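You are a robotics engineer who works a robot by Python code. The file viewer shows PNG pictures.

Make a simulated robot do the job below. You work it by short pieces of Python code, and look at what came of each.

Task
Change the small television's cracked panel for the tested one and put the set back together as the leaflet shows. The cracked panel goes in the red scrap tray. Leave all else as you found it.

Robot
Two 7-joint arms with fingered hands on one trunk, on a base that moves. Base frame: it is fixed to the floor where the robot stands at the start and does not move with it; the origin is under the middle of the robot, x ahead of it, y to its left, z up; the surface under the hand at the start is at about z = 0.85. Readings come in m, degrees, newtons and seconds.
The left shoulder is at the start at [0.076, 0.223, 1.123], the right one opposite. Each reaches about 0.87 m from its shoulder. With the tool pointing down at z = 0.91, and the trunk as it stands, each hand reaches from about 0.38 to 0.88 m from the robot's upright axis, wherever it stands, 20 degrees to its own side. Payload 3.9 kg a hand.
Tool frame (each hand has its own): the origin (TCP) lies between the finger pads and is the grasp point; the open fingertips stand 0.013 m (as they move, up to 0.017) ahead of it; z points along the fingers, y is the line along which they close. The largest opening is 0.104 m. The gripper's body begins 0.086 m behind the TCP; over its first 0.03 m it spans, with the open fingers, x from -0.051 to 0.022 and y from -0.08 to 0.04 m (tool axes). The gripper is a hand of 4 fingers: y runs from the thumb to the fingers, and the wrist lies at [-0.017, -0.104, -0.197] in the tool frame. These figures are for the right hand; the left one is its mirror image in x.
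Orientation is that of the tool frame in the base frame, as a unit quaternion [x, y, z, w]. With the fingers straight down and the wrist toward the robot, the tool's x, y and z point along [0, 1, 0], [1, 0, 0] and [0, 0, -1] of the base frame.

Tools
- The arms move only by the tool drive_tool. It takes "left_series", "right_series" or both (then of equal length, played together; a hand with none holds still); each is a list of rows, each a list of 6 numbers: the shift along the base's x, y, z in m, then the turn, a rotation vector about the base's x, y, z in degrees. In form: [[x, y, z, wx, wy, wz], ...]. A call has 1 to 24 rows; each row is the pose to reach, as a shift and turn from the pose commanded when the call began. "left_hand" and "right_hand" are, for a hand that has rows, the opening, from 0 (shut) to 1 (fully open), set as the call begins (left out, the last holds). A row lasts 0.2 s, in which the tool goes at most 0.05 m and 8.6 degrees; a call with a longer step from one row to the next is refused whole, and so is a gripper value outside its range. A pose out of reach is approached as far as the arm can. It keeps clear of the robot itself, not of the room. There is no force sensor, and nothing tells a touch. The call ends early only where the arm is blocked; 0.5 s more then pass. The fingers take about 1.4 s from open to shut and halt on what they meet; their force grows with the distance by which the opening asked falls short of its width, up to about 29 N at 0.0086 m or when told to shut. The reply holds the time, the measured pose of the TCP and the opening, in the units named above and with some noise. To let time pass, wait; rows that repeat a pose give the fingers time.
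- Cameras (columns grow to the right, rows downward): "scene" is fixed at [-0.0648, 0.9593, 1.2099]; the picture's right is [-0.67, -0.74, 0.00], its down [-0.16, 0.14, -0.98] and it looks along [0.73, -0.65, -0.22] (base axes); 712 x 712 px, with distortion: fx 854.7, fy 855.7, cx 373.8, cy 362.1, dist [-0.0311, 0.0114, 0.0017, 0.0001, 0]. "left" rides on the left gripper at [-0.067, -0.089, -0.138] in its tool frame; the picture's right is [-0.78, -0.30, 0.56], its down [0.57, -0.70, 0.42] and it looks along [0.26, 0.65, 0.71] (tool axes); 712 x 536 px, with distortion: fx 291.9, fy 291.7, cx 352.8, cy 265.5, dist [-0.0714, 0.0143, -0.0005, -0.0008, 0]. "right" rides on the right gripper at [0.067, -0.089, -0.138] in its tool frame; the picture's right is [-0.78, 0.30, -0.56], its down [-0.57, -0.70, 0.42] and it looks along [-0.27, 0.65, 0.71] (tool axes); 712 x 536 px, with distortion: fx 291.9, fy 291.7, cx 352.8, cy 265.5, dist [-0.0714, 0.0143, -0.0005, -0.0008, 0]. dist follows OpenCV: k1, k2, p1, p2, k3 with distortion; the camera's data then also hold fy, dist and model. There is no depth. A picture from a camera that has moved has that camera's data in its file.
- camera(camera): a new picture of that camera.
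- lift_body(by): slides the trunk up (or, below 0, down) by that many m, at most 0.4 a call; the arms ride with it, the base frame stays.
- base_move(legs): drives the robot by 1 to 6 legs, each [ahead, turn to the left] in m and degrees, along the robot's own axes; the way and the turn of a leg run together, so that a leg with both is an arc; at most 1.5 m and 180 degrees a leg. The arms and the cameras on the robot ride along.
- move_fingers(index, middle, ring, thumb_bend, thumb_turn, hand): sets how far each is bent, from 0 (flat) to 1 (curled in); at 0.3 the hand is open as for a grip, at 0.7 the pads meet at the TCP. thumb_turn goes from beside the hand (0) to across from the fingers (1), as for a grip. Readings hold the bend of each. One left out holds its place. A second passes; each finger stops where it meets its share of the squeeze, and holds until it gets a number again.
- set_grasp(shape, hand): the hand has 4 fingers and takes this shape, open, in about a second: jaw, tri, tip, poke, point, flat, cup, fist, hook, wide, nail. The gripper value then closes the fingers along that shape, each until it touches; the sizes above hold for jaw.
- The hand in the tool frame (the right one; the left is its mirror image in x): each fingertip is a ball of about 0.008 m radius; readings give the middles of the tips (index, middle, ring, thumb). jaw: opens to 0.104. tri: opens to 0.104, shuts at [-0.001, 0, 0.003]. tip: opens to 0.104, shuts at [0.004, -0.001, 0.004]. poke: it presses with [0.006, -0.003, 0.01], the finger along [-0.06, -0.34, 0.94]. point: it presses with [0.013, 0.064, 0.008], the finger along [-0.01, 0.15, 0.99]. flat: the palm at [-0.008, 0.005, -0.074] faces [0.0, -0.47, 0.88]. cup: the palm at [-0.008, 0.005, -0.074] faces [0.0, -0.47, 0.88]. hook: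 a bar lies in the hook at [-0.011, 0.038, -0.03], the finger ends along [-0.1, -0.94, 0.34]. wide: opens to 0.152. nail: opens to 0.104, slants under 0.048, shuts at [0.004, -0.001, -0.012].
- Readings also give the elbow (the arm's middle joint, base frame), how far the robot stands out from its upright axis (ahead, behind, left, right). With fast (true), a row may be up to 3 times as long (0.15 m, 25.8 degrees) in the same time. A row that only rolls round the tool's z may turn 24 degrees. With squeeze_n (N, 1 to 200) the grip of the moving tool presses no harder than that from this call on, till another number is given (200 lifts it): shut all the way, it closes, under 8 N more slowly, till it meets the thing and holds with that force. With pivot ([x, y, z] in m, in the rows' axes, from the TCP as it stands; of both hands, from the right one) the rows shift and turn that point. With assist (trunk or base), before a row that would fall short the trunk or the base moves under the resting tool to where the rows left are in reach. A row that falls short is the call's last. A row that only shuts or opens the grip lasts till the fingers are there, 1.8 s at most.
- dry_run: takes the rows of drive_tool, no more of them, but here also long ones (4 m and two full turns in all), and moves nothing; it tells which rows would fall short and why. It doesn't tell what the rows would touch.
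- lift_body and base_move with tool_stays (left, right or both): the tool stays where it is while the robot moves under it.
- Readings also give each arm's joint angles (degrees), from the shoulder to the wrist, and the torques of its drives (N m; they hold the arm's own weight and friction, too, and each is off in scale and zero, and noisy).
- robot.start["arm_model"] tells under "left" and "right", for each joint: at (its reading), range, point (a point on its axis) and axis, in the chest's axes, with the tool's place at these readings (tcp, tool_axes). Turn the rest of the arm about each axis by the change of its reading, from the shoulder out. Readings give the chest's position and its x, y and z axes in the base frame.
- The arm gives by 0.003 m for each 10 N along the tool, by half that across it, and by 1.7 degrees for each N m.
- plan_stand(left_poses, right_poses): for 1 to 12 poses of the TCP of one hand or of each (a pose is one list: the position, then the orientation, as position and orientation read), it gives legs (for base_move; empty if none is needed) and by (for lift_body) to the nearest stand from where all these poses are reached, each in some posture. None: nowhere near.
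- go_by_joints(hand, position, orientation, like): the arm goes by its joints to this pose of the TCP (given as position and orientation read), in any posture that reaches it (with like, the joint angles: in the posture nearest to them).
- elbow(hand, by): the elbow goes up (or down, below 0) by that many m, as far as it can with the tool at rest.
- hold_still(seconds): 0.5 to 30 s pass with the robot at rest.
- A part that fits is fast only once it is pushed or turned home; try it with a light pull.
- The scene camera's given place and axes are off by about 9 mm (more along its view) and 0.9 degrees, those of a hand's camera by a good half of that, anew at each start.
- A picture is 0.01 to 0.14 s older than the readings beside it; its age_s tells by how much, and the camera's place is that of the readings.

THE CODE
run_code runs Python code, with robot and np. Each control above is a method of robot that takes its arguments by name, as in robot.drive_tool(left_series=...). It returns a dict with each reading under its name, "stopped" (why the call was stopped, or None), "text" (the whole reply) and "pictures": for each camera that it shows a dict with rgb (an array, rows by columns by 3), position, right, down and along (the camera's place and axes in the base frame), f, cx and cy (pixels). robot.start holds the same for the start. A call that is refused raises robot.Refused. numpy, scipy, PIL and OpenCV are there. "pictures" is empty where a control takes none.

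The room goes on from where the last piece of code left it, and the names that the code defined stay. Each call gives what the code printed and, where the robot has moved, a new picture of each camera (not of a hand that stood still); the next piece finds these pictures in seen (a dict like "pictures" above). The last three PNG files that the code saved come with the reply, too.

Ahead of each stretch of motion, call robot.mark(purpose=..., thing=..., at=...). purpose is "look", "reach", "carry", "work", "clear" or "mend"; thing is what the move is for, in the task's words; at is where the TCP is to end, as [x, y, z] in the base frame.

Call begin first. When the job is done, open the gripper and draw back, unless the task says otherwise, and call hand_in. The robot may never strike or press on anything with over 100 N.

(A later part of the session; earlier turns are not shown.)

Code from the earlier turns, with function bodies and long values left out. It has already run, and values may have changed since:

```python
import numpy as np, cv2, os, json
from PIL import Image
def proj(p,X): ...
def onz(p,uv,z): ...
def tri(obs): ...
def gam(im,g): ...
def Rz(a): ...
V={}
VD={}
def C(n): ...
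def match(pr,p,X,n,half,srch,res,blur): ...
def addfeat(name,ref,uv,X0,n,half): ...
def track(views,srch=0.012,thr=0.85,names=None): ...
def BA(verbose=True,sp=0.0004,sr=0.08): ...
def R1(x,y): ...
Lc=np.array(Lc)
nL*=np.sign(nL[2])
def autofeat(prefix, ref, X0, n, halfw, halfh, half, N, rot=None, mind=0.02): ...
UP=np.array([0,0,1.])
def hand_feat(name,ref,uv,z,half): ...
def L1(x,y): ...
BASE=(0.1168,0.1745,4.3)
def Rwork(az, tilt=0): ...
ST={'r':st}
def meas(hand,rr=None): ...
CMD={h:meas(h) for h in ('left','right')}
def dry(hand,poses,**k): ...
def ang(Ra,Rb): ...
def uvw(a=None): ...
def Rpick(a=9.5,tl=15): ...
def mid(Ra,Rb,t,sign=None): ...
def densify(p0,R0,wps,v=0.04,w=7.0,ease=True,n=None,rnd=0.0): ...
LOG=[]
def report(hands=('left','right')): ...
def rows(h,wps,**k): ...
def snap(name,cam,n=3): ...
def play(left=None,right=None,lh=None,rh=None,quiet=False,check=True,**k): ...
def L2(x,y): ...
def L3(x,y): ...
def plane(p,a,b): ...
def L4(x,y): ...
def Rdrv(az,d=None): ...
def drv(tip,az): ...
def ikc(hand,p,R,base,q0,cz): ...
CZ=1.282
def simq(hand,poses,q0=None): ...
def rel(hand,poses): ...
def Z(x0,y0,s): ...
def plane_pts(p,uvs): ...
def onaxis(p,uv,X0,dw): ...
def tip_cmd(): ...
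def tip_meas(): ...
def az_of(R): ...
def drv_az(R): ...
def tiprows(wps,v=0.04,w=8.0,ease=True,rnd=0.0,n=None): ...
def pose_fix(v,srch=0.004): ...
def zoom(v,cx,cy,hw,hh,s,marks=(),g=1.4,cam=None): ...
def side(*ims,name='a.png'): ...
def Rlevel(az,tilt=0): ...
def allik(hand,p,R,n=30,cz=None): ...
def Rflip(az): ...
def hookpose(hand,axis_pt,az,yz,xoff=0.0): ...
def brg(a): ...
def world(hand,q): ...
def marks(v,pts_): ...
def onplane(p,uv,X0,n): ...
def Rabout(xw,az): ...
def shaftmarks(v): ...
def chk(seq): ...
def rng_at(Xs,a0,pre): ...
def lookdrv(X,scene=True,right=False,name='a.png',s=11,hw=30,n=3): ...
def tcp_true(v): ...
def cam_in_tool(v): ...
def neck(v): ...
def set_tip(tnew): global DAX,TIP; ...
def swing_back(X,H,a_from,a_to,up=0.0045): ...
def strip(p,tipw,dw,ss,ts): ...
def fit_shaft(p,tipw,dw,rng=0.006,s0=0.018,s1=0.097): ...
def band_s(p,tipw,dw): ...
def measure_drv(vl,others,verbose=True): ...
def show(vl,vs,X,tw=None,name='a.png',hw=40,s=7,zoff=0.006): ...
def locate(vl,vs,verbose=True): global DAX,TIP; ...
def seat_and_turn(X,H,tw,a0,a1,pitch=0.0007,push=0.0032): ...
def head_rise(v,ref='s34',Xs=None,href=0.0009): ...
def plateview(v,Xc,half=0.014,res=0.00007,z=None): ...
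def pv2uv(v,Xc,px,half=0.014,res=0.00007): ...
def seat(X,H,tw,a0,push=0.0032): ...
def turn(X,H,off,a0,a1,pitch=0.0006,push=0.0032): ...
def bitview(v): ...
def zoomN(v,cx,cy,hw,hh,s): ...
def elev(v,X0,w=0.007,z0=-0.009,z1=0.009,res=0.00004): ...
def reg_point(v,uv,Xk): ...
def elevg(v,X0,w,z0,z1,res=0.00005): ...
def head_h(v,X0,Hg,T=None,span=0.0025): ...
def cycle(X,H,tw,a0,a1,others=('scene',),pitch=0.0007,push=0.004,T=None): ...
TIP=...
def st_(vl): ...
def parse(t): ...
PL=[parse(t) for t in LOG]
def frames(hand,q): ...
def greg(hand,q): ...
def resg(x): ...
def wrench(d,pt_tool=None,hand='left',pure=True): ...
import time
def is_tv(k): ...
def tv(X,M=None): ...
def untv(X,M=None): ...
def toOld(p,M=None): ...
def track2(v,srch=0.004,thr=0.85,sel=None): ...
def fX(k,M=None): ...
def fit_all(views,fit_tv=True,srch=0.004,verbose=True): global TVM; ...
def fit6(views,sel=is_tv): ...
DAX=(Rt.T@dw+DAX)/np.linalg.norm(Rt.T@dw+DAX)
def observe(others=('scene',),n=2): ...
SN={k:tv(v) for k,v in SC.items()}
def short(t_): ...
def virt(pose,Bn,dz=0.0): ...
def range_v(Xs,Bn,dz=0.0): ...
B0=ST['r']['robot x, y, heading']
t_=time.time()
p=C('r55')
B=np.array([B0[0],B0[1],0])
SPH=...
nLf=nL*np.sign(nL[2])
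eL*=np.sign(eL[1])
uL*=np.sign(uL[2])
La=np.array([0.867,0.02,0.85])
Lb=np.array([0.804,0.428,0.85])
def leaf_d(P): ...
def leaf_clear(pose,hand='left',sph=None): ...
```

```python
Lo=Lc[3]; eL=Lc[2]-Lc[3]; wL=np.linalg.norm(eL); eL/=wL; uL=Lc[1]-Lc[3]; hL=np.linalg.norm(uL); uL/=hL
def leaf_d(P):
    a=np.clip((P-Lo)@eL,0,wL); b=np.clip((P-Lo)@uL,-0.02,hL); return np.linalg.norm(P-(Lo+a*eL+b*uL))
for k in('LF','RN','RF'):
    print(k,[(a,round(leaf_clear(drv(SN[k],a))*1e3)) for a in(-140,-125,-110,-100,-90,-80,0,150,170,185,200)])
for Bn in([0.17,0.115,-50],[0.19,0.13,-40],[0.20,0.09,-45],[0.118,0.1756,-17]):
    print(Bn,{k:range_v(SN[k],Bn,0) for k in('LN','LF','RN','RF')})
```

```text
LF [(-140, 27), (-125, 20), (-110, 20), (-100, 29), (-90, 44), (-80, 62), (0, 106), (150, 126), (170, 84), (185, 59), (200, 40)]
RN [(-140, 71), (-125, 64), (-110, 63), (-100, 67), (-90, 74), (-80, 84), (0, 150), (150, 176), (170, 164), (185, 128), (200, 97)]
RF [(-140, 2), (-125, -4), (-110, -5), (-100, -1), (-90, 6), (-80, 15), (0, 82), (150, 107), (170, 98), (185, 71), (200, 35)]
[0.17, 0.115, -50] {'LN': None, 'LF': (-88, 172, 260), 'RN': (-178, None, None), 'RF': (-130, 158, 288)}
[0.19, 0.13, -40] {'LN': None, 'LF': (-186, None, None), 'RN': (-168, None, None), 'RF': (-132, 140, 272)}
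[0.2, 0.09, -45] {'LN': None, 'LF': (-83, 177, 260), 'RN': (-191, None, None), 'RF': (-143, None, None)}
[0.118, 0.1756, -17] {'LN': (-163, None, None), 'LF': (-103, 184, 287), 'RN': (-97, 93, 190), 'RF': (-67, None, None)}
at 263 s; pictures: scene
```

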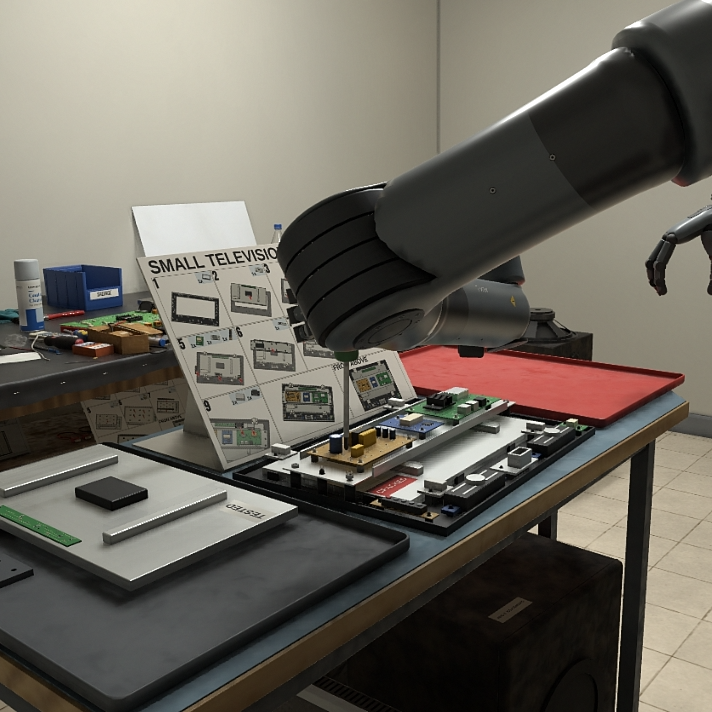

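```python
X=SN['LF'].copy()
robot.mark(purpose='reach',thing='far-left chassis screw',at=[float(a) for a in drv(X,-95)[0]])
play(tiprows([(X+[0,0,0.03],10)],w=8.3,v=0.03))
def base_go(legs,**k):
    global BASE,CZ
    b0=np.array(ST['r']['robot x, y, heading']); rr=robot.base_move(legs=legs,**k); ST['r']=rr; LOG.append(rr['text'])
    b1=np.array(rr['robot x, y, heading']); BASE=tuple(b1); CZ=rr['chest position'][2]
    print('base',b1,'stopped',rr['stopped'],'t',rr['time_s']); 
    if rr['stopped'] or 'short' in rr['text']: print(rr['text'])
    for h in CMD:
        pm,Rm=meas(h); print(h,'moved',np.round((pm-CMD[h][0])*1e3,1),round(ang(Rm,CMD[h][1]),2)); CMD[h]=(pm,Rm)
    return rr
base_go([[0,-21]],tool_stays='both'); report()
```

```text
left p [0.7693 0.4099 1.0572] err mm [-1.7  2.7  1.5] deg [0.18 0.04 0.19] w 0.0116 q [35.6, 69.7, -58.1, 99.8, -51.9, -6.8, 28.4] tq [12.88, 7.17, 9.49, 2.32, 0.25, -0.53, 0.01]
t 265.2 stopped None chest [0.1159, 0.174, 1.2801]
base [0.1157 0.1737 1.9   ] stopped None t 266.8
time_s: 266.8
left_position: [0.7693, 0.4103, 1.0571]
left_orientation: [0.756, -0.033, 0.639, -0.14]
left_width: 0.0117
left_shape: fingers
left_bend: [0.97, 0.99, 1.0, 1.0, 0.99]
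left_fingertips: [[-0.0083, -0.0057, -0.0519], [0.0109, -0.0077, -0.0537], [0.0296, -0.0099, -0.0609], [-0.0057, -0.0116, -0.0275]]
left_joint angles: [29.3, 71.6, -51.9, 101.1, -53.6, -6.0, 28.9]
left_joint torques: [13.03, 8.51, 9.38, 2.72, 0.42, -0.7, 0.06]
left_elbow: [0.288, 0.6586, 1.2024]
right_position: [0.6024, -0.3269, 1.0306]
right_orientation: [0.462, 0.887, 0.0, 0.0]
right_width: 0.0618
right_shape: jaw
right_bend: [0.46, 0.46, 0.46, 0.47, 1.0]
right_fingertips: [[0.0099, 0.039, 0.0042], [-0.0111, 0.039, 0.0041], [-0.0328, 0.0386, 0.0012], [0.0, -0.0403, 0.003]]
right_joint angles: [-34.8, 104.5, 2.7, 83.6, -27.4, 44.3, 103.3]
right_joint torques: [8.58, 12.53, 8.75, -3.45, 0.88, -0.22, -0.04]
right_elbow: [0.2085, -0.3318, 1.3428]
trunk travel left (down, up): [-0.733, 0.207]
robot x, y, heading: [0.1157, 0.1737, 1.9]
stands out: [0.651, 0.238, 0.549, 0.68]
chest position: [0.116, 0.1737, 1.2801]
chest axes: [[0.9994, 0.0335, -0.0002], [-0.0335, 0.9994, 0.0003], [0.0002, -0.0003, 1.0]]
cut short: leg 1
left moved [-1.7  3.1  1.4] 0.29
right moved [2.4 3.1 0.6] 0.03
left p [0.7693 0.4103 1.0571] err mm [0. 0. 0.] deg [0. 0. 0.] w 0.0117 q [29.3, 71.6, -51.9, 101.1, -53.6, -6.0, 28.9] tq [13.03, 8.51, 9.38, 2.72, 0.42, -0.7, 0.06]
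right p [ 0.6024 -0.3269  1.0306] err mm [0. 0. 0.] deg [0. 0. 0.] w 0.0618 q [-34.8, 104.5, 2.7, 83.6, -27.4, 44.3, 103.3] tq [8.58, 12.53, 8.75, -3.45, 0.88, -0.22, -0.04]
t 266.8 stopped None chest [0.116, 0.1737, 1.2801]
at 267 s; pictures: scene, left
```

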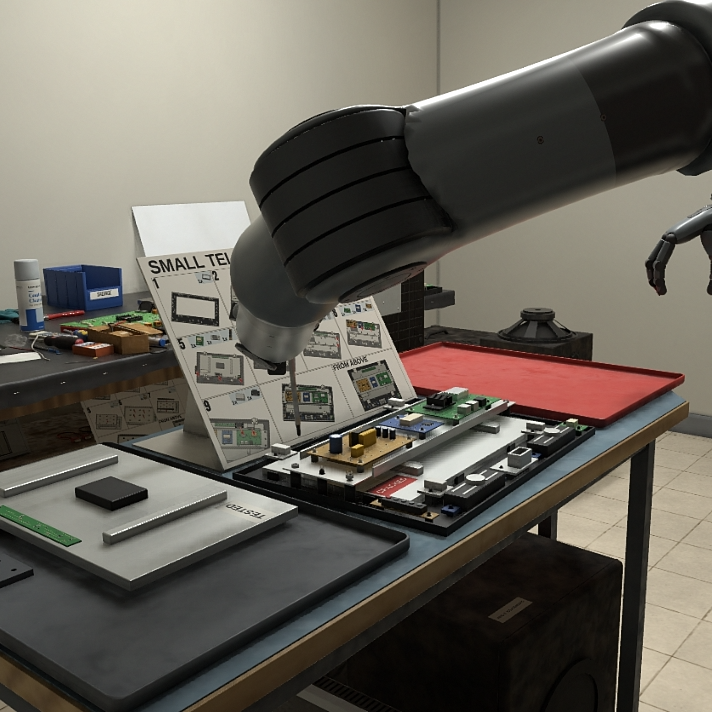

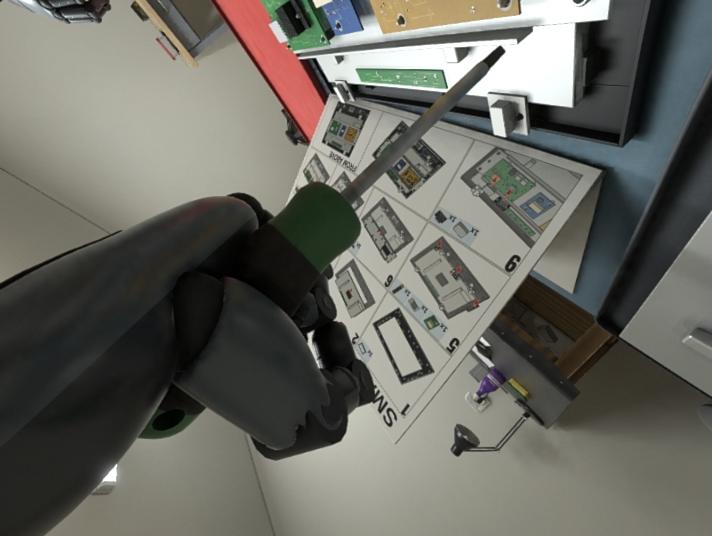

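```python
vl,vs=observe(('scene',),3)
side(zoom(vl,440,110,110,100,4),zoom(vs[0],297,400,40,50,8),name='a.png')
pc=cam_in_tool(vl); print('old tip px',proj(pc,TIP))
for v in('l53','l55','l56','l57',vl): print(v)
Image.fromarray(np.hstack([zoom(v,290,260,170,210,1.35,g=1.8) for v in('l53','l56','l57',vl)])).save('b.png')
```

```text
old tip px [537.9059055   34.75000383]
l53
l55
l56
l57
l58
at 267 s; pictures: a.png, b.png
```

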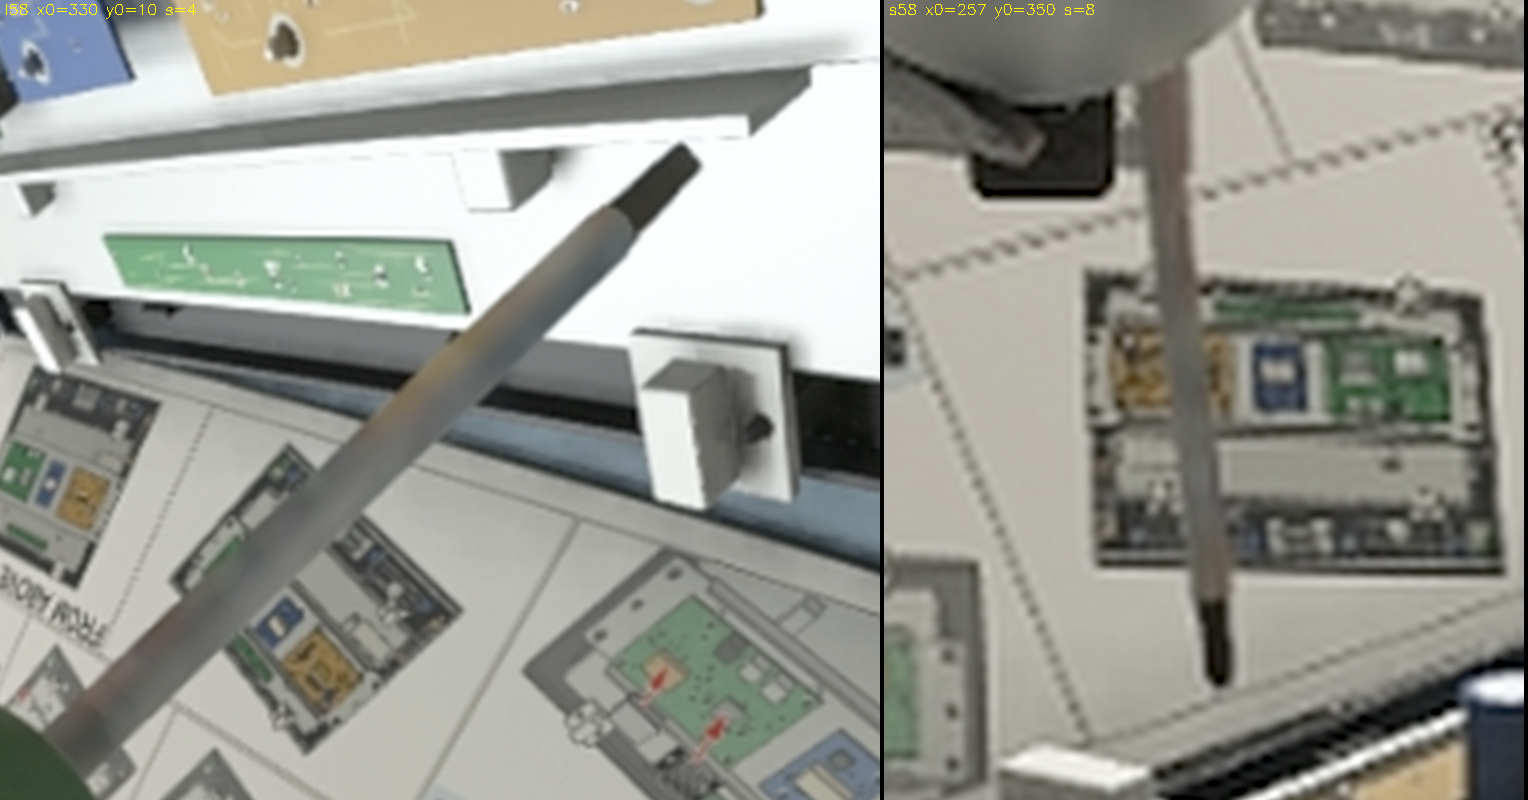

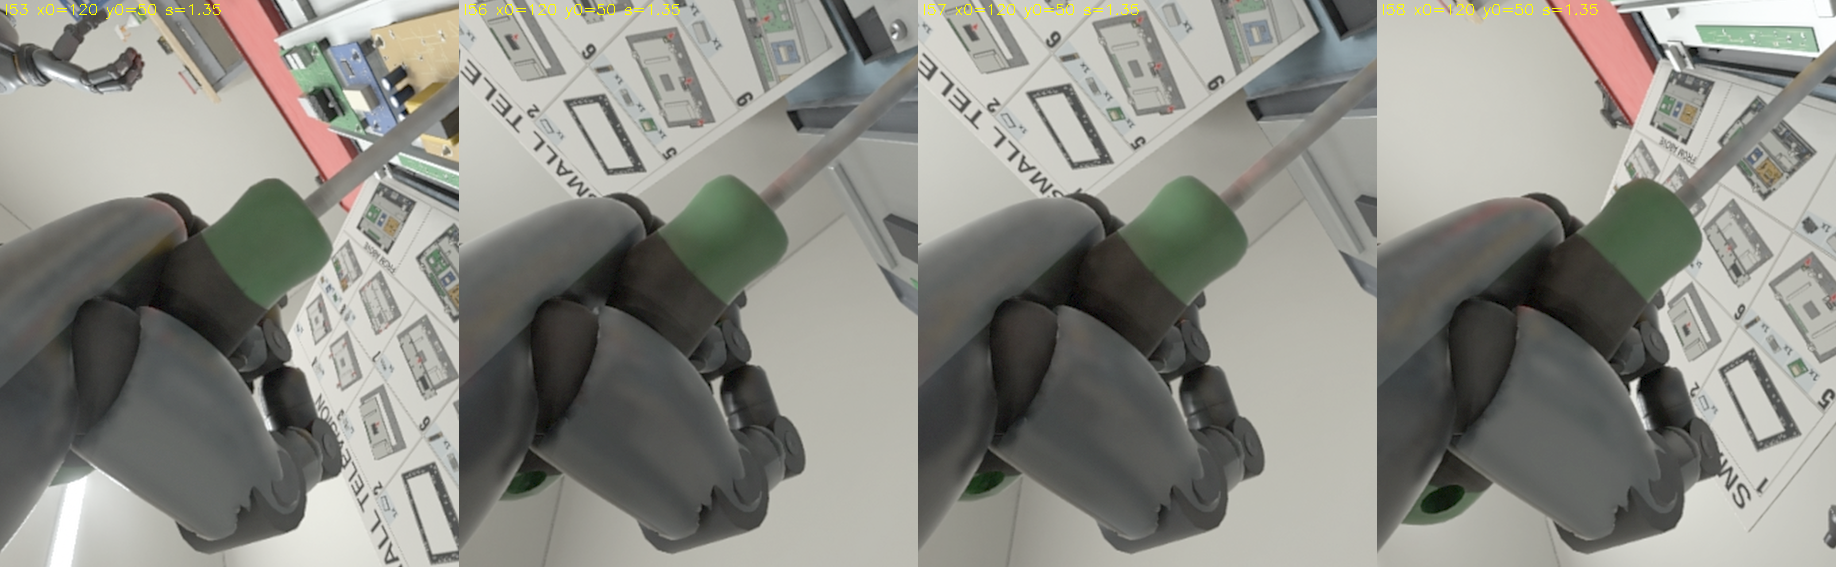

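```python
a=Z(330,10,4); b=Z(257,350,8)
r_=tri([(C(vl),a(690,157)),(C(vs[0]),b(334,684))]); print(r_)
tw=r_[0]; pt,Rt=tcp_true(vl); th=Rt.T@(tw-pt); print('tip in hand',th)
piv=TIP-DAX*0.15; TIP=th; DAX=(th-piv)/np.linalg.norm(th-piv); print(DAX)
for i in range(2):
    tw,dw,th,dh,Q,sb=measure_drv(vl,vs); TIP,DAX=th,dh
print(TIP,DAX,'axis at x=0',TIP-DAX*TIP[0]/DAX[0])
for v1,v2 in(('l36','s36'),('l44','s44'),('l50','s50'),('l53','s53')): pass
print(ST['r']['left_fingertips'])
for f_ in ST['r']['left_fingertips']:
    d=np.array(f_)-TIP; s_=-d@DAX; e=d+DAX*s_; print('s %.3f'%s_,np.round(e,4),round(np.linalg.norm(e),4))
```

```text
(array([0.70560749, 0.38820612, 0.91569286]), [array([-0.3, -0.2]), array([-0.1,  0. ])])
tip in hand [-0.1408991   0.04862873 -0.04583017]
[-0.91840514  0.3528813   0.1789044 ]
l58 q [3.5 2.4] R [0.00315, 0.00315] band 0.1244 tip in hand [-0.1408  0.0527 -0.0426] dir [-0.904  0.386  0.183]
l58 q [3.9 2.2] R [0.00315, 0.00315] band 0.1263 tip in hand [-0.14    0.0538 -0.0414] dir [-0.899  0.394  0.191]
[-0.14000041  0.0538498  -0.04139469] [-0.89879766  0.3943646   0.19141402] axis at x=0 [ 0.         -0.00757804 -0.07121012]
[[-0.0083, -0.0057, -0.0519], [0.0109, -0.0077, -0.0537], [0.0296, -0.0099, -0.0609], [-0.0057, -0.0116, -0.0275]]
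s 0.144 [ 0.0024 -0.0028  0.017 ] 0.0174
s 0.162 [0.0051 0.0024 0.0188] 0.0196
s 0.181 [0.0066 0.0078 0.0152] 0.0183
s 0.144 [ 0.005  -0.0087  0.0414] 0.0426
at 267 s; pictures: none, as the robot has not moved
```

```python
Image.fromarray(np.vstack([np.hstack([gam(V[v]['rgb'],1.5) for v in r_]) for r_ in(('r22','r24'),('r25','r26'))])).save('a.png')
Image.fromarray(np.vstack([np.hstack([gam(V[v]['rgb'],1.5) for v in r_]) for r_ in(('l22','l24'),('l25','l26'))])).save('b.png')
for i,d in enumerate(PL):
    if i<26 or i%4==0: print(i,d['time_s'],d.get('left_shape'),d.get('left_bend'),d.get('left_fingertips'))
```

```text
0 10.4 jaw [0.48, 0.48, 0.48, 0.48, 1.0] [[-0.0098, 0.0356, 0.0044], [0.0108, 0.0364, 0.0043], [0.033, 0.0366, -0.0001], [0.0, -0.0371, 0.0035]]
1 12.2 jaw [0.48, 0.48, 0.48, 0.48, 1.0] [[-0.0098, 0.0356, 0.0044], [0.0108, 0.0364, 0.0043], [0.033, 0.0366, -0.0001], [0.0, -0.0371, 0.0035]]
2 14.2 jaw [0.52, 0.52, 0.52, 0.53, 1.0] [[-0.0099, 0.0313, 0.0052], [0.0117, 0.0309, 0.0041], [0.0325, 0.0312, 0.0004], [0.0004, -0.0318, 0.003]]
3 15.5 jaw [0.61, 0.6, 0.64, 0.6, 1.0] [[-0.0099, 0.02, 0.004], [0.0111, 0.02, 0.004], [0.0313, 0.016, 0.0014], [0.0003, -0.0218, 0.0024]]
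4 23.0 jaw [0.61, 0.61, 0.65, 0.6, 1.0] [[-0.0089, 0.0193, 0.0041], [0.0111, 0.02, 0.004], [0.0313, 0.0154, -0.0001], [-0.001, -0.021, 0.0034]]
5 26.5 jaw [0.62, 0.61, 0.65, 0.6, 1.0] [[-0.0079, 0.0191, 0.0043], [0.0111, 0.02, 0.004], [0.0313, 0.0154, -0.0001], [0.0008, -0.0208, 0.0021]]
6 27.2 jaw [0.62, 0.61, 0.65, 0.6, 1.0] [[-0.0079, 0.0191, 0.0043], [0.0111, 0.02, 0.004], [0.0313, 0.0154, -0.0001], [0.0008, -0.0208, 0.0021]]
7 28.1 jaw [0.62, 0.61, 0.65, 0.6, 1.0] [[-0.0082, 0.0185, 0.004], [0.0111, 0.02, 0.004], [0.0313, 0.0154, -0.0001], [0.0008, -0.0208, 0.0021]]
8 29.7 jaw [0.62, 0.61, 0.65, 0.6, 1.0] [[-0.0082, 0.0185, 0.004], [0.0111, 0.02, 0.004], [0.0314, 0.0143, -0.0001], [0.0008, -0.0208, 0.0021]]
9 34.3 jaw [0.63, 0.62, 0.66, 0.6, 1.0] [[-0.0077, 0.017, 0.0042], [0.0109, 0.0189, 0.0034], [0.0314, 0.0143, -0.0001], [0.0008, -0.0208, 0.0021]]
10 39.6 jaw [0.65, 0.62, 0.65, 0.6, 1.0] [[-0.008, 0.0146, 0.0033], [0.0101, 0.0177, 0.0037], [0.0313, 0.0132, 0.0008], [-0.0001, -0.0196, 0.0022]]
11 41.0 jaw [0.65, 0.62, 0.66, 0.6, 1.0] [[-0.0083, 0.0158, 0.0029], [0.011, 0.0181, 0.0025], [0.0315, 0.0128, -0.0002], [0.0, -0.021, 0.0031]]
12 48.6 jaw [0.64, 0.62, 0.66, 0.61, 1.0] [[-0.0083, 0.0158, 0.0029], [0.0108, 0.0178, 0.0041], [0.0305, 0.0141, -0.0002], [0.0, -0.021, 0.0031]]
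13 49.9 jaw [0.64, 0.62, 0.66, 0.61, 1.0] [[-0.0083, 0.0158, 0.0029], [0.0114, 0.0195, 0.0039], [0.0305, 0.0141, -0.0002], [0.0, -0.021, 0.0031]]
14 51.8 jaw [0.65, 0.61, 0.65, 0.6, 1.0] [[-0.0083, 0.0158, 0.0029], [0.0114, 0.0195, 0.0039], [0.0305, 0.0141, -0.0002], [-0.0009, -0.0213, 0.0022]]
15 53.4 jaw [0.49, 0.48, 0.48, 0.49, 1.0] [[-0.0098, 0.0354, 0.0042], [0.0115, 0.0358, 0.0041], [0.0325, 0.0362, 0.0002], [-0.0001, -0.0381, 0.0037]]
16 55.5 jaw [0.36, 0.36, 0.36, 0.36, 0.98] [[-0.0123, 0.0509, 0.004], [0.011, 0.0523, 0.0035], [0.034, 0.0512, 0.0005], [0.0001, -0.0532, 0.003]]
17 57.4 fingers [0.56, 0.57, 0.56, 0.36, 0.98] [[-0.0095, 0.0264, 0.0039], [0.0103, 0.0264, 0.0005], [0.0321, 0.0259, -0.0002], [0.0001, -0.0532, 0.003]]
18 61.9 fingers [0.88, 0.96, 0.93, 0.36, 0.98] [[-0.0054, -0.0176, -0.0314], [0.0112, -0.0142, -0.0487], [0.0289, -0.0193, -0.0485], [0.0001, -0.0532, 0.003]]
19 64.4 fingers [0.96, 0.97, 1.0, 0.36, 0.98] [[-0.007, -0.0112, -0.0489], [0.0109, -0.0112, -0.0529], [0.0293, -0.0098, -0.0606], [0.0001, -0.0532, 0.003]]
20 69.3 fingers [0.96, 0.97, 1.0, 0.36, 0.98] [[-0.007, -0.0112, -0.0489], [0.0109, -0.0112, -0.0529], [0.0293, -0.0098, -0.0606], [0.0001, -0.0532, 0.003]]
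21 71.5 fingers [0.96, 0.98, 1.0, 0.36, 0.98] [[-0.0067, -0.0115, -0.0506], [0.0113, -0.0102, -0.053], [0.0294, -0.0104, -0.0626], [0.0001, -0.0532, 0.003]]
22 72.5 fingers [0.96, 0.98, 1.0, 0.36, 0.98] [[-0.0067, -0.0115, -0.0506], [0.0113, -0.0102, -0.053], [0.0294, -0.0104, -0.0626], [0.0001, -0.0532, 0.003]]
23 76.5 fingers [0.96, 0.98, 1.0, 0.36, 0.98] [[-0.0067, -0.0115, -0.0506], [0.0111, -0.0099, -0.0526], [0.0297, -0.01, -0.0634], [0.0001, -0.0532, 0.003]]
24 80.2 fingers [0.96, 0.98, 1.0, 0.36, 0.98] [[-0.0067, -0.0115, -0.0506], [0.0111, -0.0099, -0.0526], [0.0299, -0.0086, -0.0632], [0.0001, -0.0532, 0.003]]
25 84.3 fingers [0.96, 0.98, 1.0, 0.36, 0.98] [[-0.0067, -0.0115, -0.0506], [0.0111, -0.0099, -0.0526], [0.0299, -0.0086, -0.0632], [0.0001, -0.0532, 0.003]]
28 96.7 fingers [0.96, 0.98, 0.99, 0.36, 0.98] [[-0.0066, -0.011, -0.0512], [0.0117, -0.0083, -0.0537], [0.0295, -0.0107, -0.061], [0.0001, -0.0532, 0.003]]
32 113.2 fingers [0.97, 0.99, 1.0, 0.36, 0.98] [[-0.007, -0.0089, -0.0513], [0.0107, -0.0086, -0.0559], [0.03, -0.0108, -0.0615], [0.0001, -0.0532, 0.003]]
36 129.8 fingers [0.97, 1.0, 1.0, 0.36, 0.98] [[-0.0069, -0.0096, -0.0519], [0.0106, -0.009, -0.0559], [0.0318, -0.0095, -0.0617], [0.0001, -0.0532, 0.003]]
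40 146.5 fingers [0.98, 1.0, 1.0, 0.36, 0.98] [[-0.0085, -0.0071, -0.0529], [0.011, -0.0083, -0.0559], [0.0295, -0.0077, -0.0608], [0.0001, -0.0532, 0.003]]
44 163.7 fingers [0.97, 0.99, 1.0, 0.36, 0.98] [[-0.0076, -0.0072, -0.0514], [0.011, -0.0061, -0.0538], [0.0301, -0.0116, -0.061], [0.0001, -0.0532, 0.003]]
48 177.1 fingers [0.98, 1.0, 1.0, 0.36, 0.98] [[-0.0081, -0.0068, -0.0534], [0.0107, -0.008, -0.0564], [0.0301, -0.0092, -0.0608], [0.0001, -0.0532, 0.003]]
52 190.3 fingers [0.98, 1.0, 1.0, 0.36, 0.98] [[-0.0081, -0.0068, -0.0534], [0.0115, -0.009, -0.0563], [0.0301, -0.0092, -0.0608], [0.0001, -0.0532, 0.003]]
56 208.3 fingers [0.98, 1.0, 1.0, 0.36, 0.98] [[-0.0081, -0.0068, -0.0534], [0.0115, -0.009, -0.0563], [0.0301, -0.0092, -0.0608], [0.0001, -0.0532, 0.003]]
60 226.9 fingers [0.98, 1.0, 1.0, 0.36, 0.98] [[-0.0078, -0.008, -0.0528], [0.0115, -0.009, -0.0563], [0.0302, -0.0084, -0.0606], [0.0001, -0.0532, 0.003]]
64 244.5 fingers [0.98, 1.0, 1.0, 0.36, 0.98] [[-0.0078, -0.008, -0.0528], [0.0115, -0.009, -0.0563], [0.0298, -0.0077, -0.0611], [-0.0002, -0.0534, 0.0029]]
68 259.9 fingers [0.97, 0.98, 1.0, 1.0, 0.98] [[-0.0075, -0.0044, -0.0518], [0.0106, -0.0084, -0.0528], [0.0309, -0.0008, -0.0624], [-0.0071, -0.0129, -0.0268]]
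at 267 s; pictures: a.png, b.png
```

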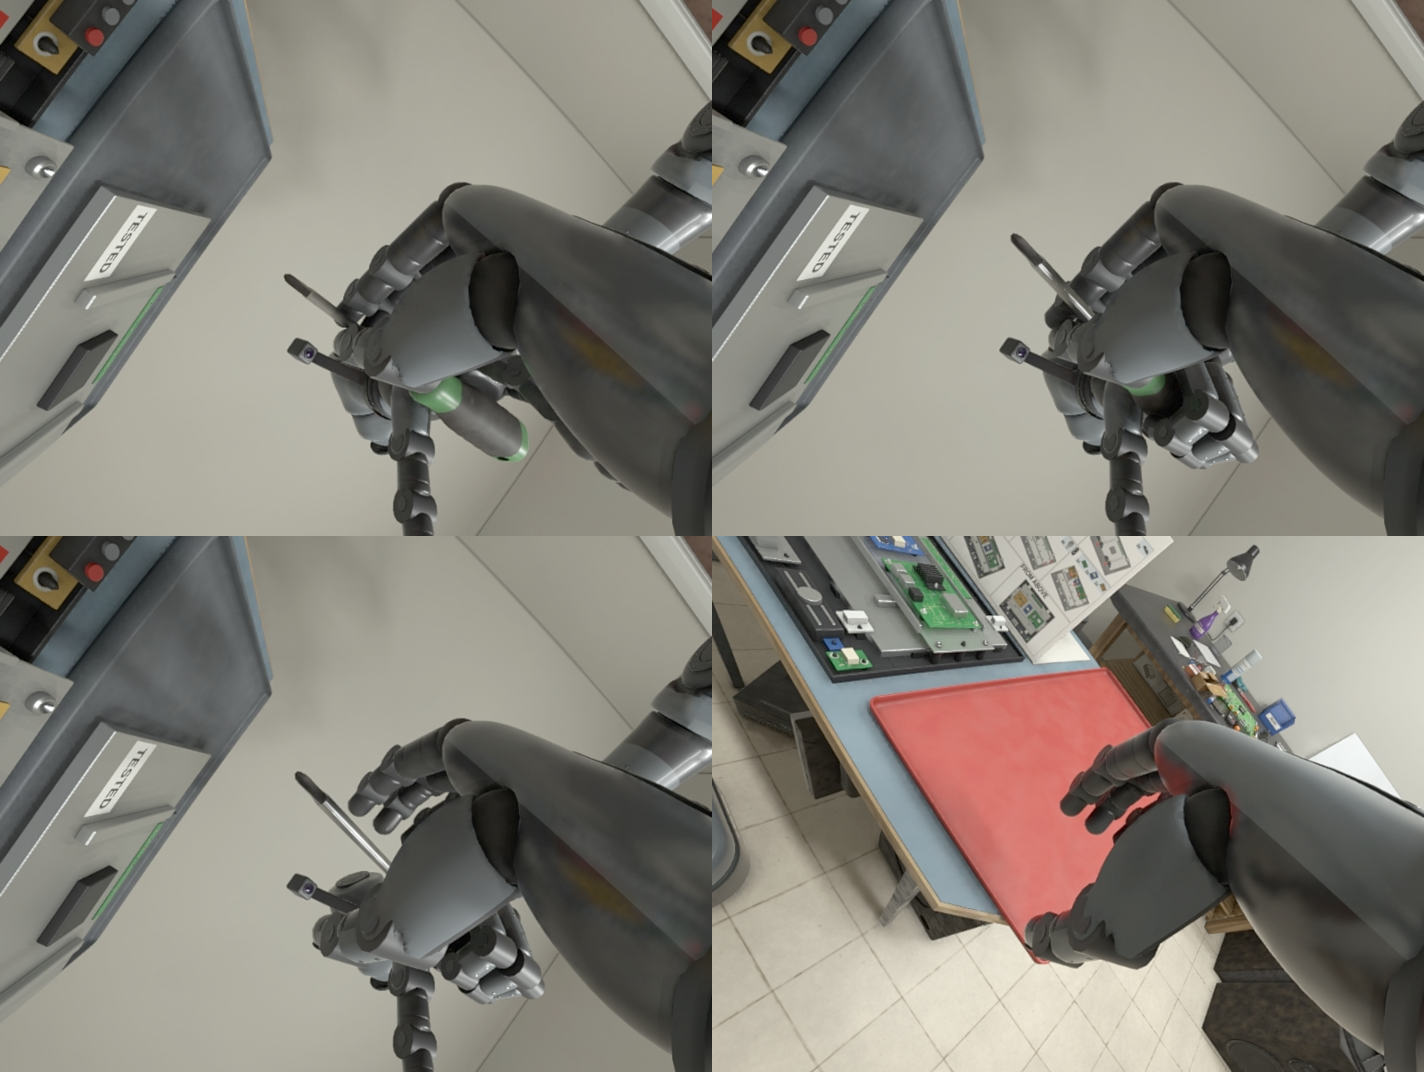

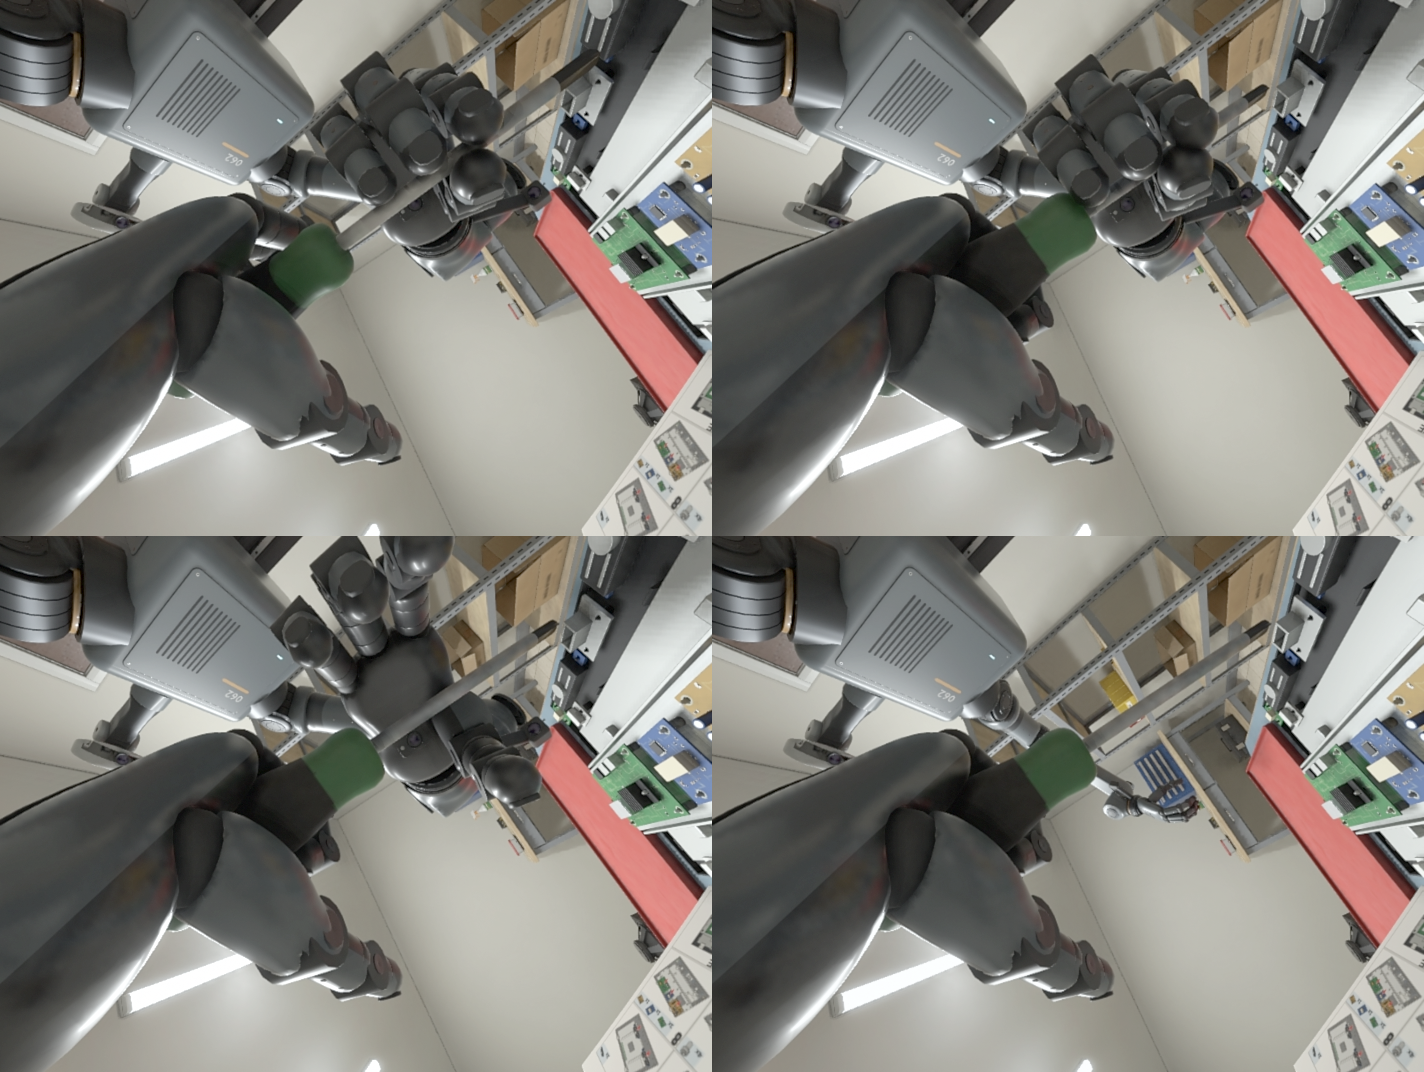

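```python
TIP=np.array([-0.1409,0.0486,-0.0458]); DAX=TIP-np.array([0,-0.0072,-0.072]); DAX/=np.linalg.norm(DAX); print(DAX)
B0=ST['r']['robot x, y, heading']
for Bn,dz in((B0,0),(B0,-0.06),([B0[0],B0[1],-17],0)):
    print(Bn,dz,range_v(SN['LF'],Bn,dz))
for k in('LF','RN','RF'):
    print(k,[(a,round(leaf_clear(drv(SN[k],a))*1e3)) for a in(-140,-125,-110,-100,-90,-80,0,150,170,185,200)])
```

```text
[-0.91615485  0.36282073  0.17035669]
[0.1157, 0.1737, 1.9] 0 (-96, 147, 243)
[0.1157, 0.1737, 1.9] -0.06 (-96, 168, 264)
[0.1157, 0.1737, -17] 0 (-115, None, None)
LF [(-140, 33), (-125, 25), (-110, 25), (-100, 32), (-90, 47), (-80, 66), (0, 105), (150, 129), (170, 90), (185, 66), (200, 49)]
RN [(-140, 81), (-125, 69), (-110, 68), (-100, 71), (-90, 78), (-80, 88), (0, 150), (150, 174), (170, 164), (185, 131), (200, 102)]
RF [(-140, 13), (-125, 1), (-110, -1), (-100, 3), (-90, 10), (-80, 20), (0, 82), (150, 106), (170, 97), (185, 71), (200, 38)]
at 267 s; pictures: scene
```

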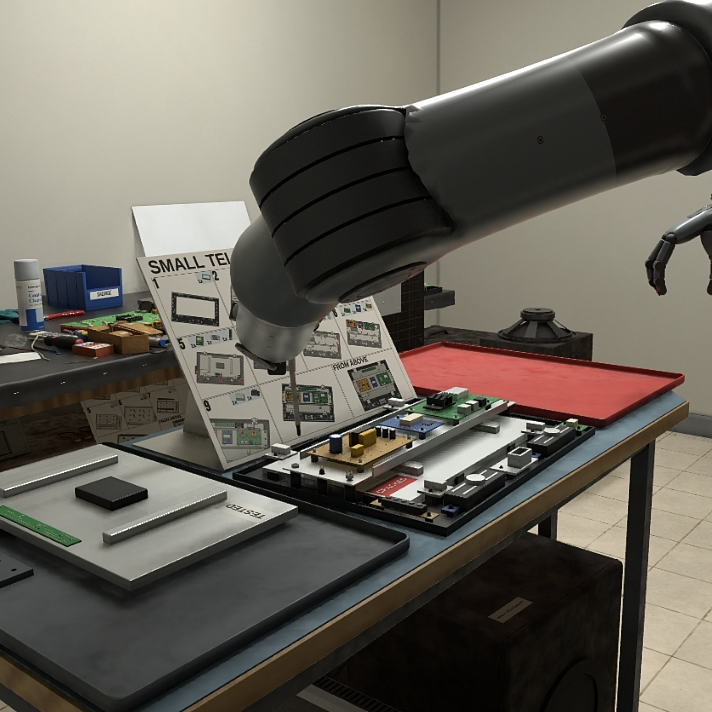

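```python
play(tiprows([(X+[0,0,0.022],-30),(X+[0,0,0.010],-88)],w=8.3,v=0.03))
vl,vs=observe(('scene',),3)
tw,dw,th,dh,Q,sb=measure_drv(vl,vs); print(tw-X,dw)
show(vl,vs,X,tw,name='a.png')
```

```text
left p [0.6944 0.3276 1.0315] err mm [-0.4 -1.2 -1.3] deg [-0.    0.15 -0.11] w 0.0117 q [58.1, 35.1, -54.7, 26.9, -51.1, 116.0, -43.9] tq [18.95, 6.96, 4.31, 2.17, 1.18, 0.59, 0.1]
t 270.0 stopped None chest [0.1163, 0.1735, 1.2801]
l59 q [4.1 2.9] R [0.003, 0.00285] band 0.1242 tip in hand [-0.1421  0.0503 -0.0439] dir [-0.901  0.39   0.189]
[-0.00192756 -0.00079991  0.00730473] [-0.03662844 -0.02308554 -0.99906227]
at 270 s; pictures: scene, left, a.png
```

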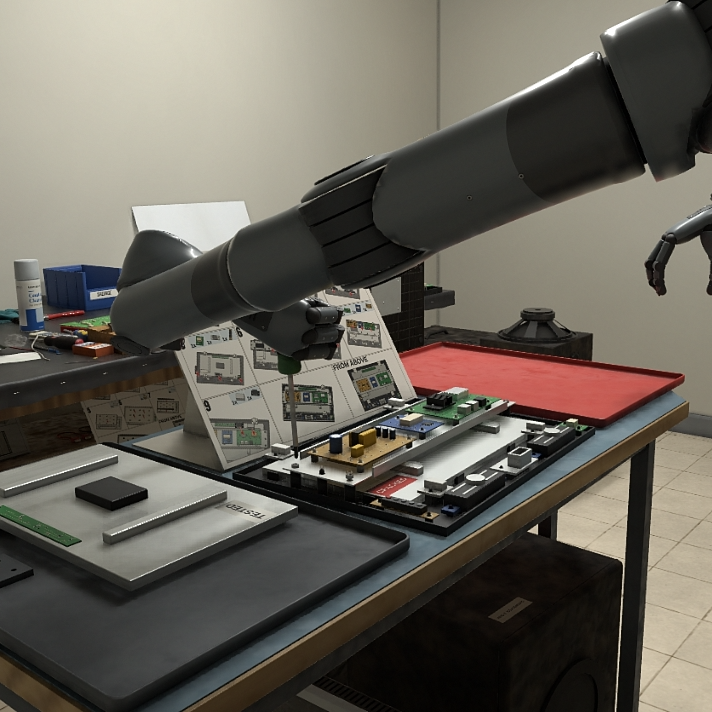

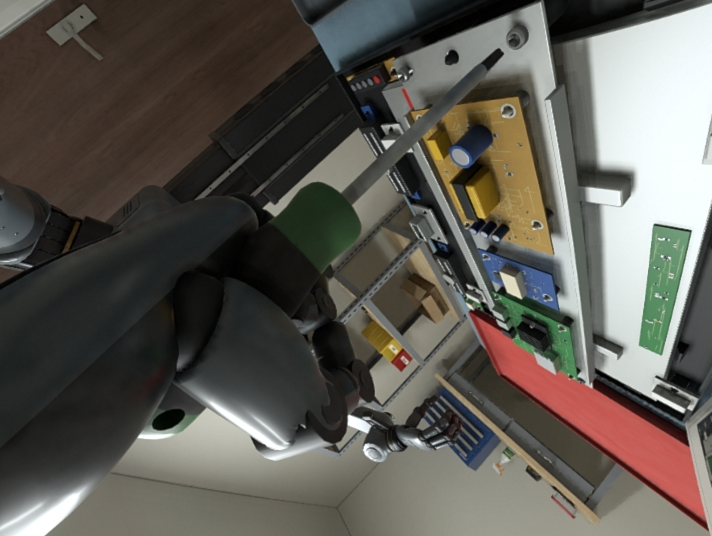

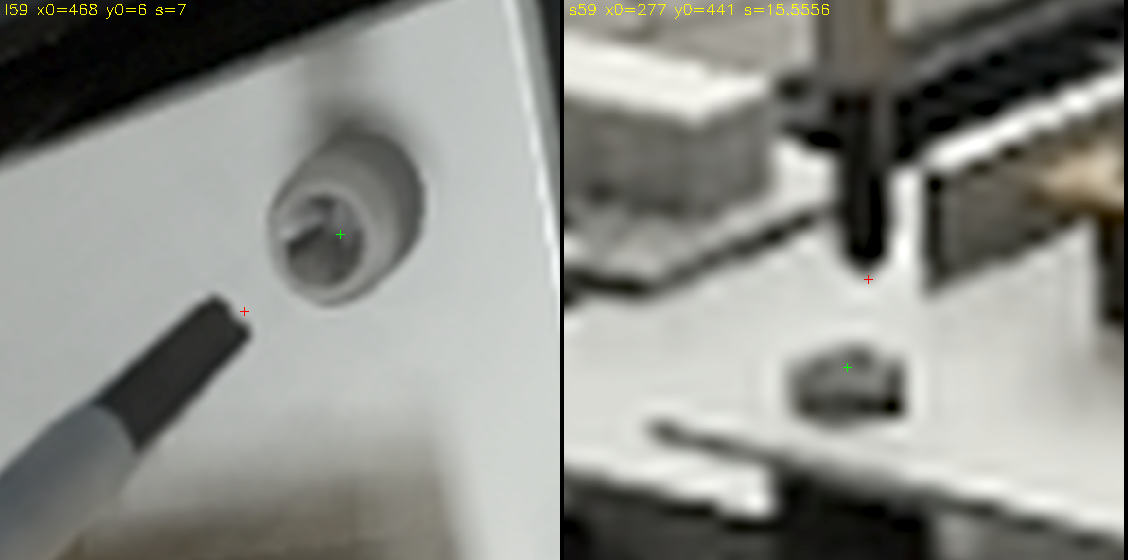

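```python
snap('l59b','left',12); VD['l59b']=VD['l59']
side(zoom('l59b',503,47,26,24,18,g=1.2),plateview('l59b',X+[0,0,0.0005],half=0.008,res=0.00002),name='a.png')
for a1 in(175,165,150,120,92):
    t_=dry('left',[drv(X,a) for a in np.linspace(-88,a1,24)]); print(a1,short(t_),t_[:200].replace('\n',' '))
```

```text
175 24 left hand would fall short: row 24 (row 24: joint 3, 6 at its end (1 is at the shoulder); short by 0.008 m and 7.0 degrees; no clear posture reaches the last pose from here; it does with the base 0.1 
165 None every row is in reach left fingertips at the last pose, as now bent (base frame): [[0.681, 0.402, 1.026], [0.681, 0.407, 1.045], [0.686, 0.41, 1.065], [0.654, 0.404, 1.026]]
150 None every row is in reach left fingertips at the last pose, as now bent (base frame): [[0.682, 0.406, 1.026], [0.684, 0.411, 1.045], [0.689, 0.413, 1.065], [0.657, 0.415, 1.026]]
120 None every row is in reach left fingertips at the last pose, as now bent (base frame): [[0.688, 0.414, 1.026], [0.692, 0.417, 1.045], [0.698, 0.416, 1.065], [0.671, 0.434, 1.026]]
92 None every row is in reach left fingertips at the last pose, as now bent (base frame): [[0.697, 0.417, 1.026], [0.702, 0.418, 1.045], [0.706, 0.415, 1.065], [0.691, 0.443, 1.026]]
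at 270 s; pictures: scene, a.png
```

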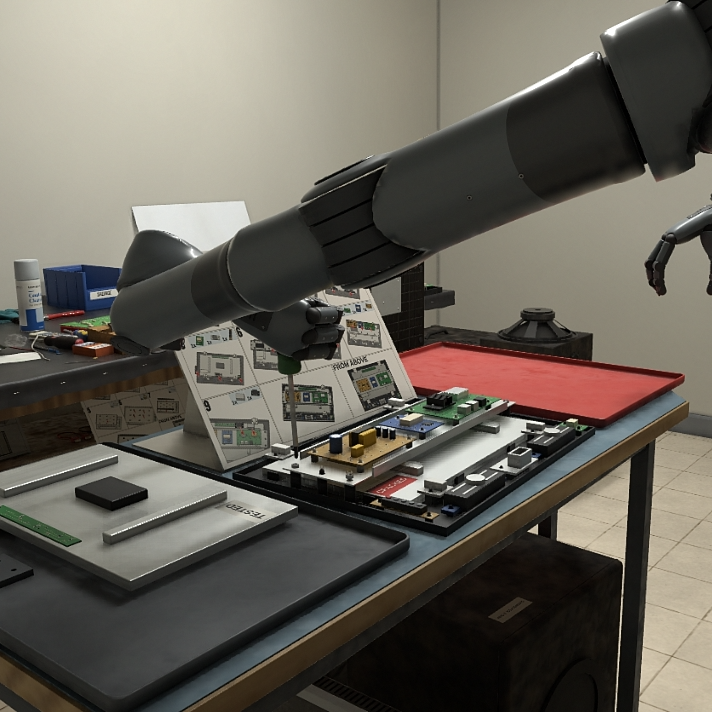

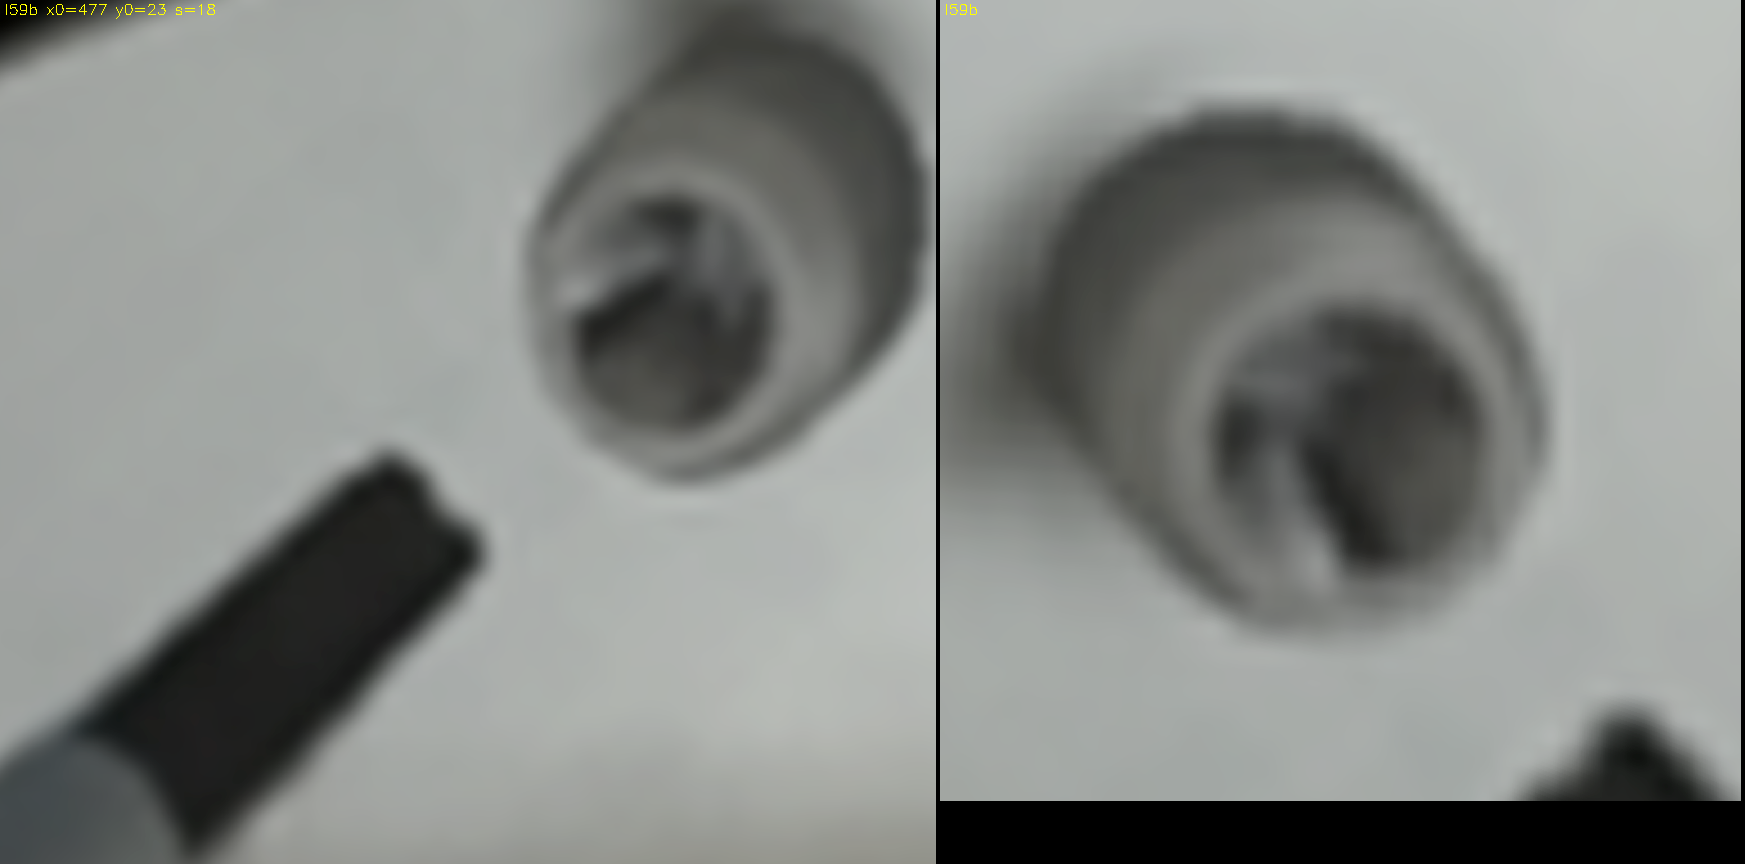

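```python
set_tip(th); DAX=(DAX+dh)/np.linalg.norm(DAX+dh); print(TIP,DAX)
def set_tip(tnew):
    global TIP,DAX
    piv=TIP-DAX*0.155; TIP=np.array(tnew,float); DAX=(TIP-piv)/np.linalg.norm(TIP-piv)
X=SN['LF'].copy(); X[2]=0.8845
def wr():
    Fw,Mz,e=wrench(ST['r']); return Fw,Mz
def wtxt(): Fw,Mz=wr(); return 'F %s Mz %.2f'%(np.round(Fw,1),Mz)
def seat2(X,H,tw,a0,depth):
    off=(tip_cmd()-tw); off[2]=0; oz=tip_cmd()[2]-tw[2]
    a=drv_az(CMD['left'][1]); a+=360*round((a0-a)/360)
    play(tiprows([(X+off+[0,0,H+oz+0.0025],a0,0.004),(X+off+[0,0,H+oz-depth],a0,0.003)],ease=False),quiet=True); return off+[0,0,oz]
def turn2(X,H,off0,off1,a0,a1,depth,pitch=0.0007,n=None):
    N=n or int(np.ceil(abs(a1-a0)/8.3)); w=np.ones(N)
    if N>=4 and abs(a1-a0)/(N-0.7)<8.55: w[0]=0.7; w[-1]=0.6
    ts=np.cumsum(w)/w.sum(); out=[]
    for t_ in ts:
        k=min(1,t_*2.5); out.append(drv(X+off0*(1-k)+off1*k+[0,0,H+pitch*(a1-a0)/360*t_-depth],a0+(a1-a0)*t_))
    play(out,quiet=True); return H+pitch*(a1-a0)/360
def back2(X,H,off,a_from,a_to,up=0.006):
    N=min(24,int(np.ceil((abs(a_to-a_from)-2)/8.35))+1); t0=tip_cmd(); top=X+off+[0,0,H+up]; out=[]
    for i in range(N):
        a=a_from+np.sign(a_to-a_from)*2+(a_to-a_from-np.sign(a_to-a_from)*2)*i/(N-1); k=min(1,i/(N*0.6))
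        P=t0*(1-k)+top*k; P[2]=top[2]+(0.0015 if 0<i<N-2 else 0)-(0.002 if i==0 else 0); out.append(drv(P,a))
    play(out,quiet=True)
robot.mark(purpose='work',thing='far-left chassis screw',at=[float(a) for a in drv(X,110)[0]])
off0=seat2(X,0,tw,-82,0.004); print('off',np.round(off0*1e3,1),wtxt())
vl,vs=observe(); tw2,dw2,*_=measure_drv(vl,vs); print(np.round((tw2-X)*1e3,1)); show(vl,vs,X,tw2,name='a.png')
```

```text
[-0.14211236  0.05032288 -0.04386163] [-0.90667315  0.37947975  0.18422517]
off [ 0.8 -0.8  0.6] F [-0.   0.2  2.6] Mz -0.05
l60 q [3.8 2.8] R [0.003, 0.00285] band 0.1266 tip in hand [-0.142   0.0501 -0.0443] dir [-0.898  0.395  0.191]
[ 0.1 -0.1 -2.1]
at 271 s; pictures: scene, left, a.png
```

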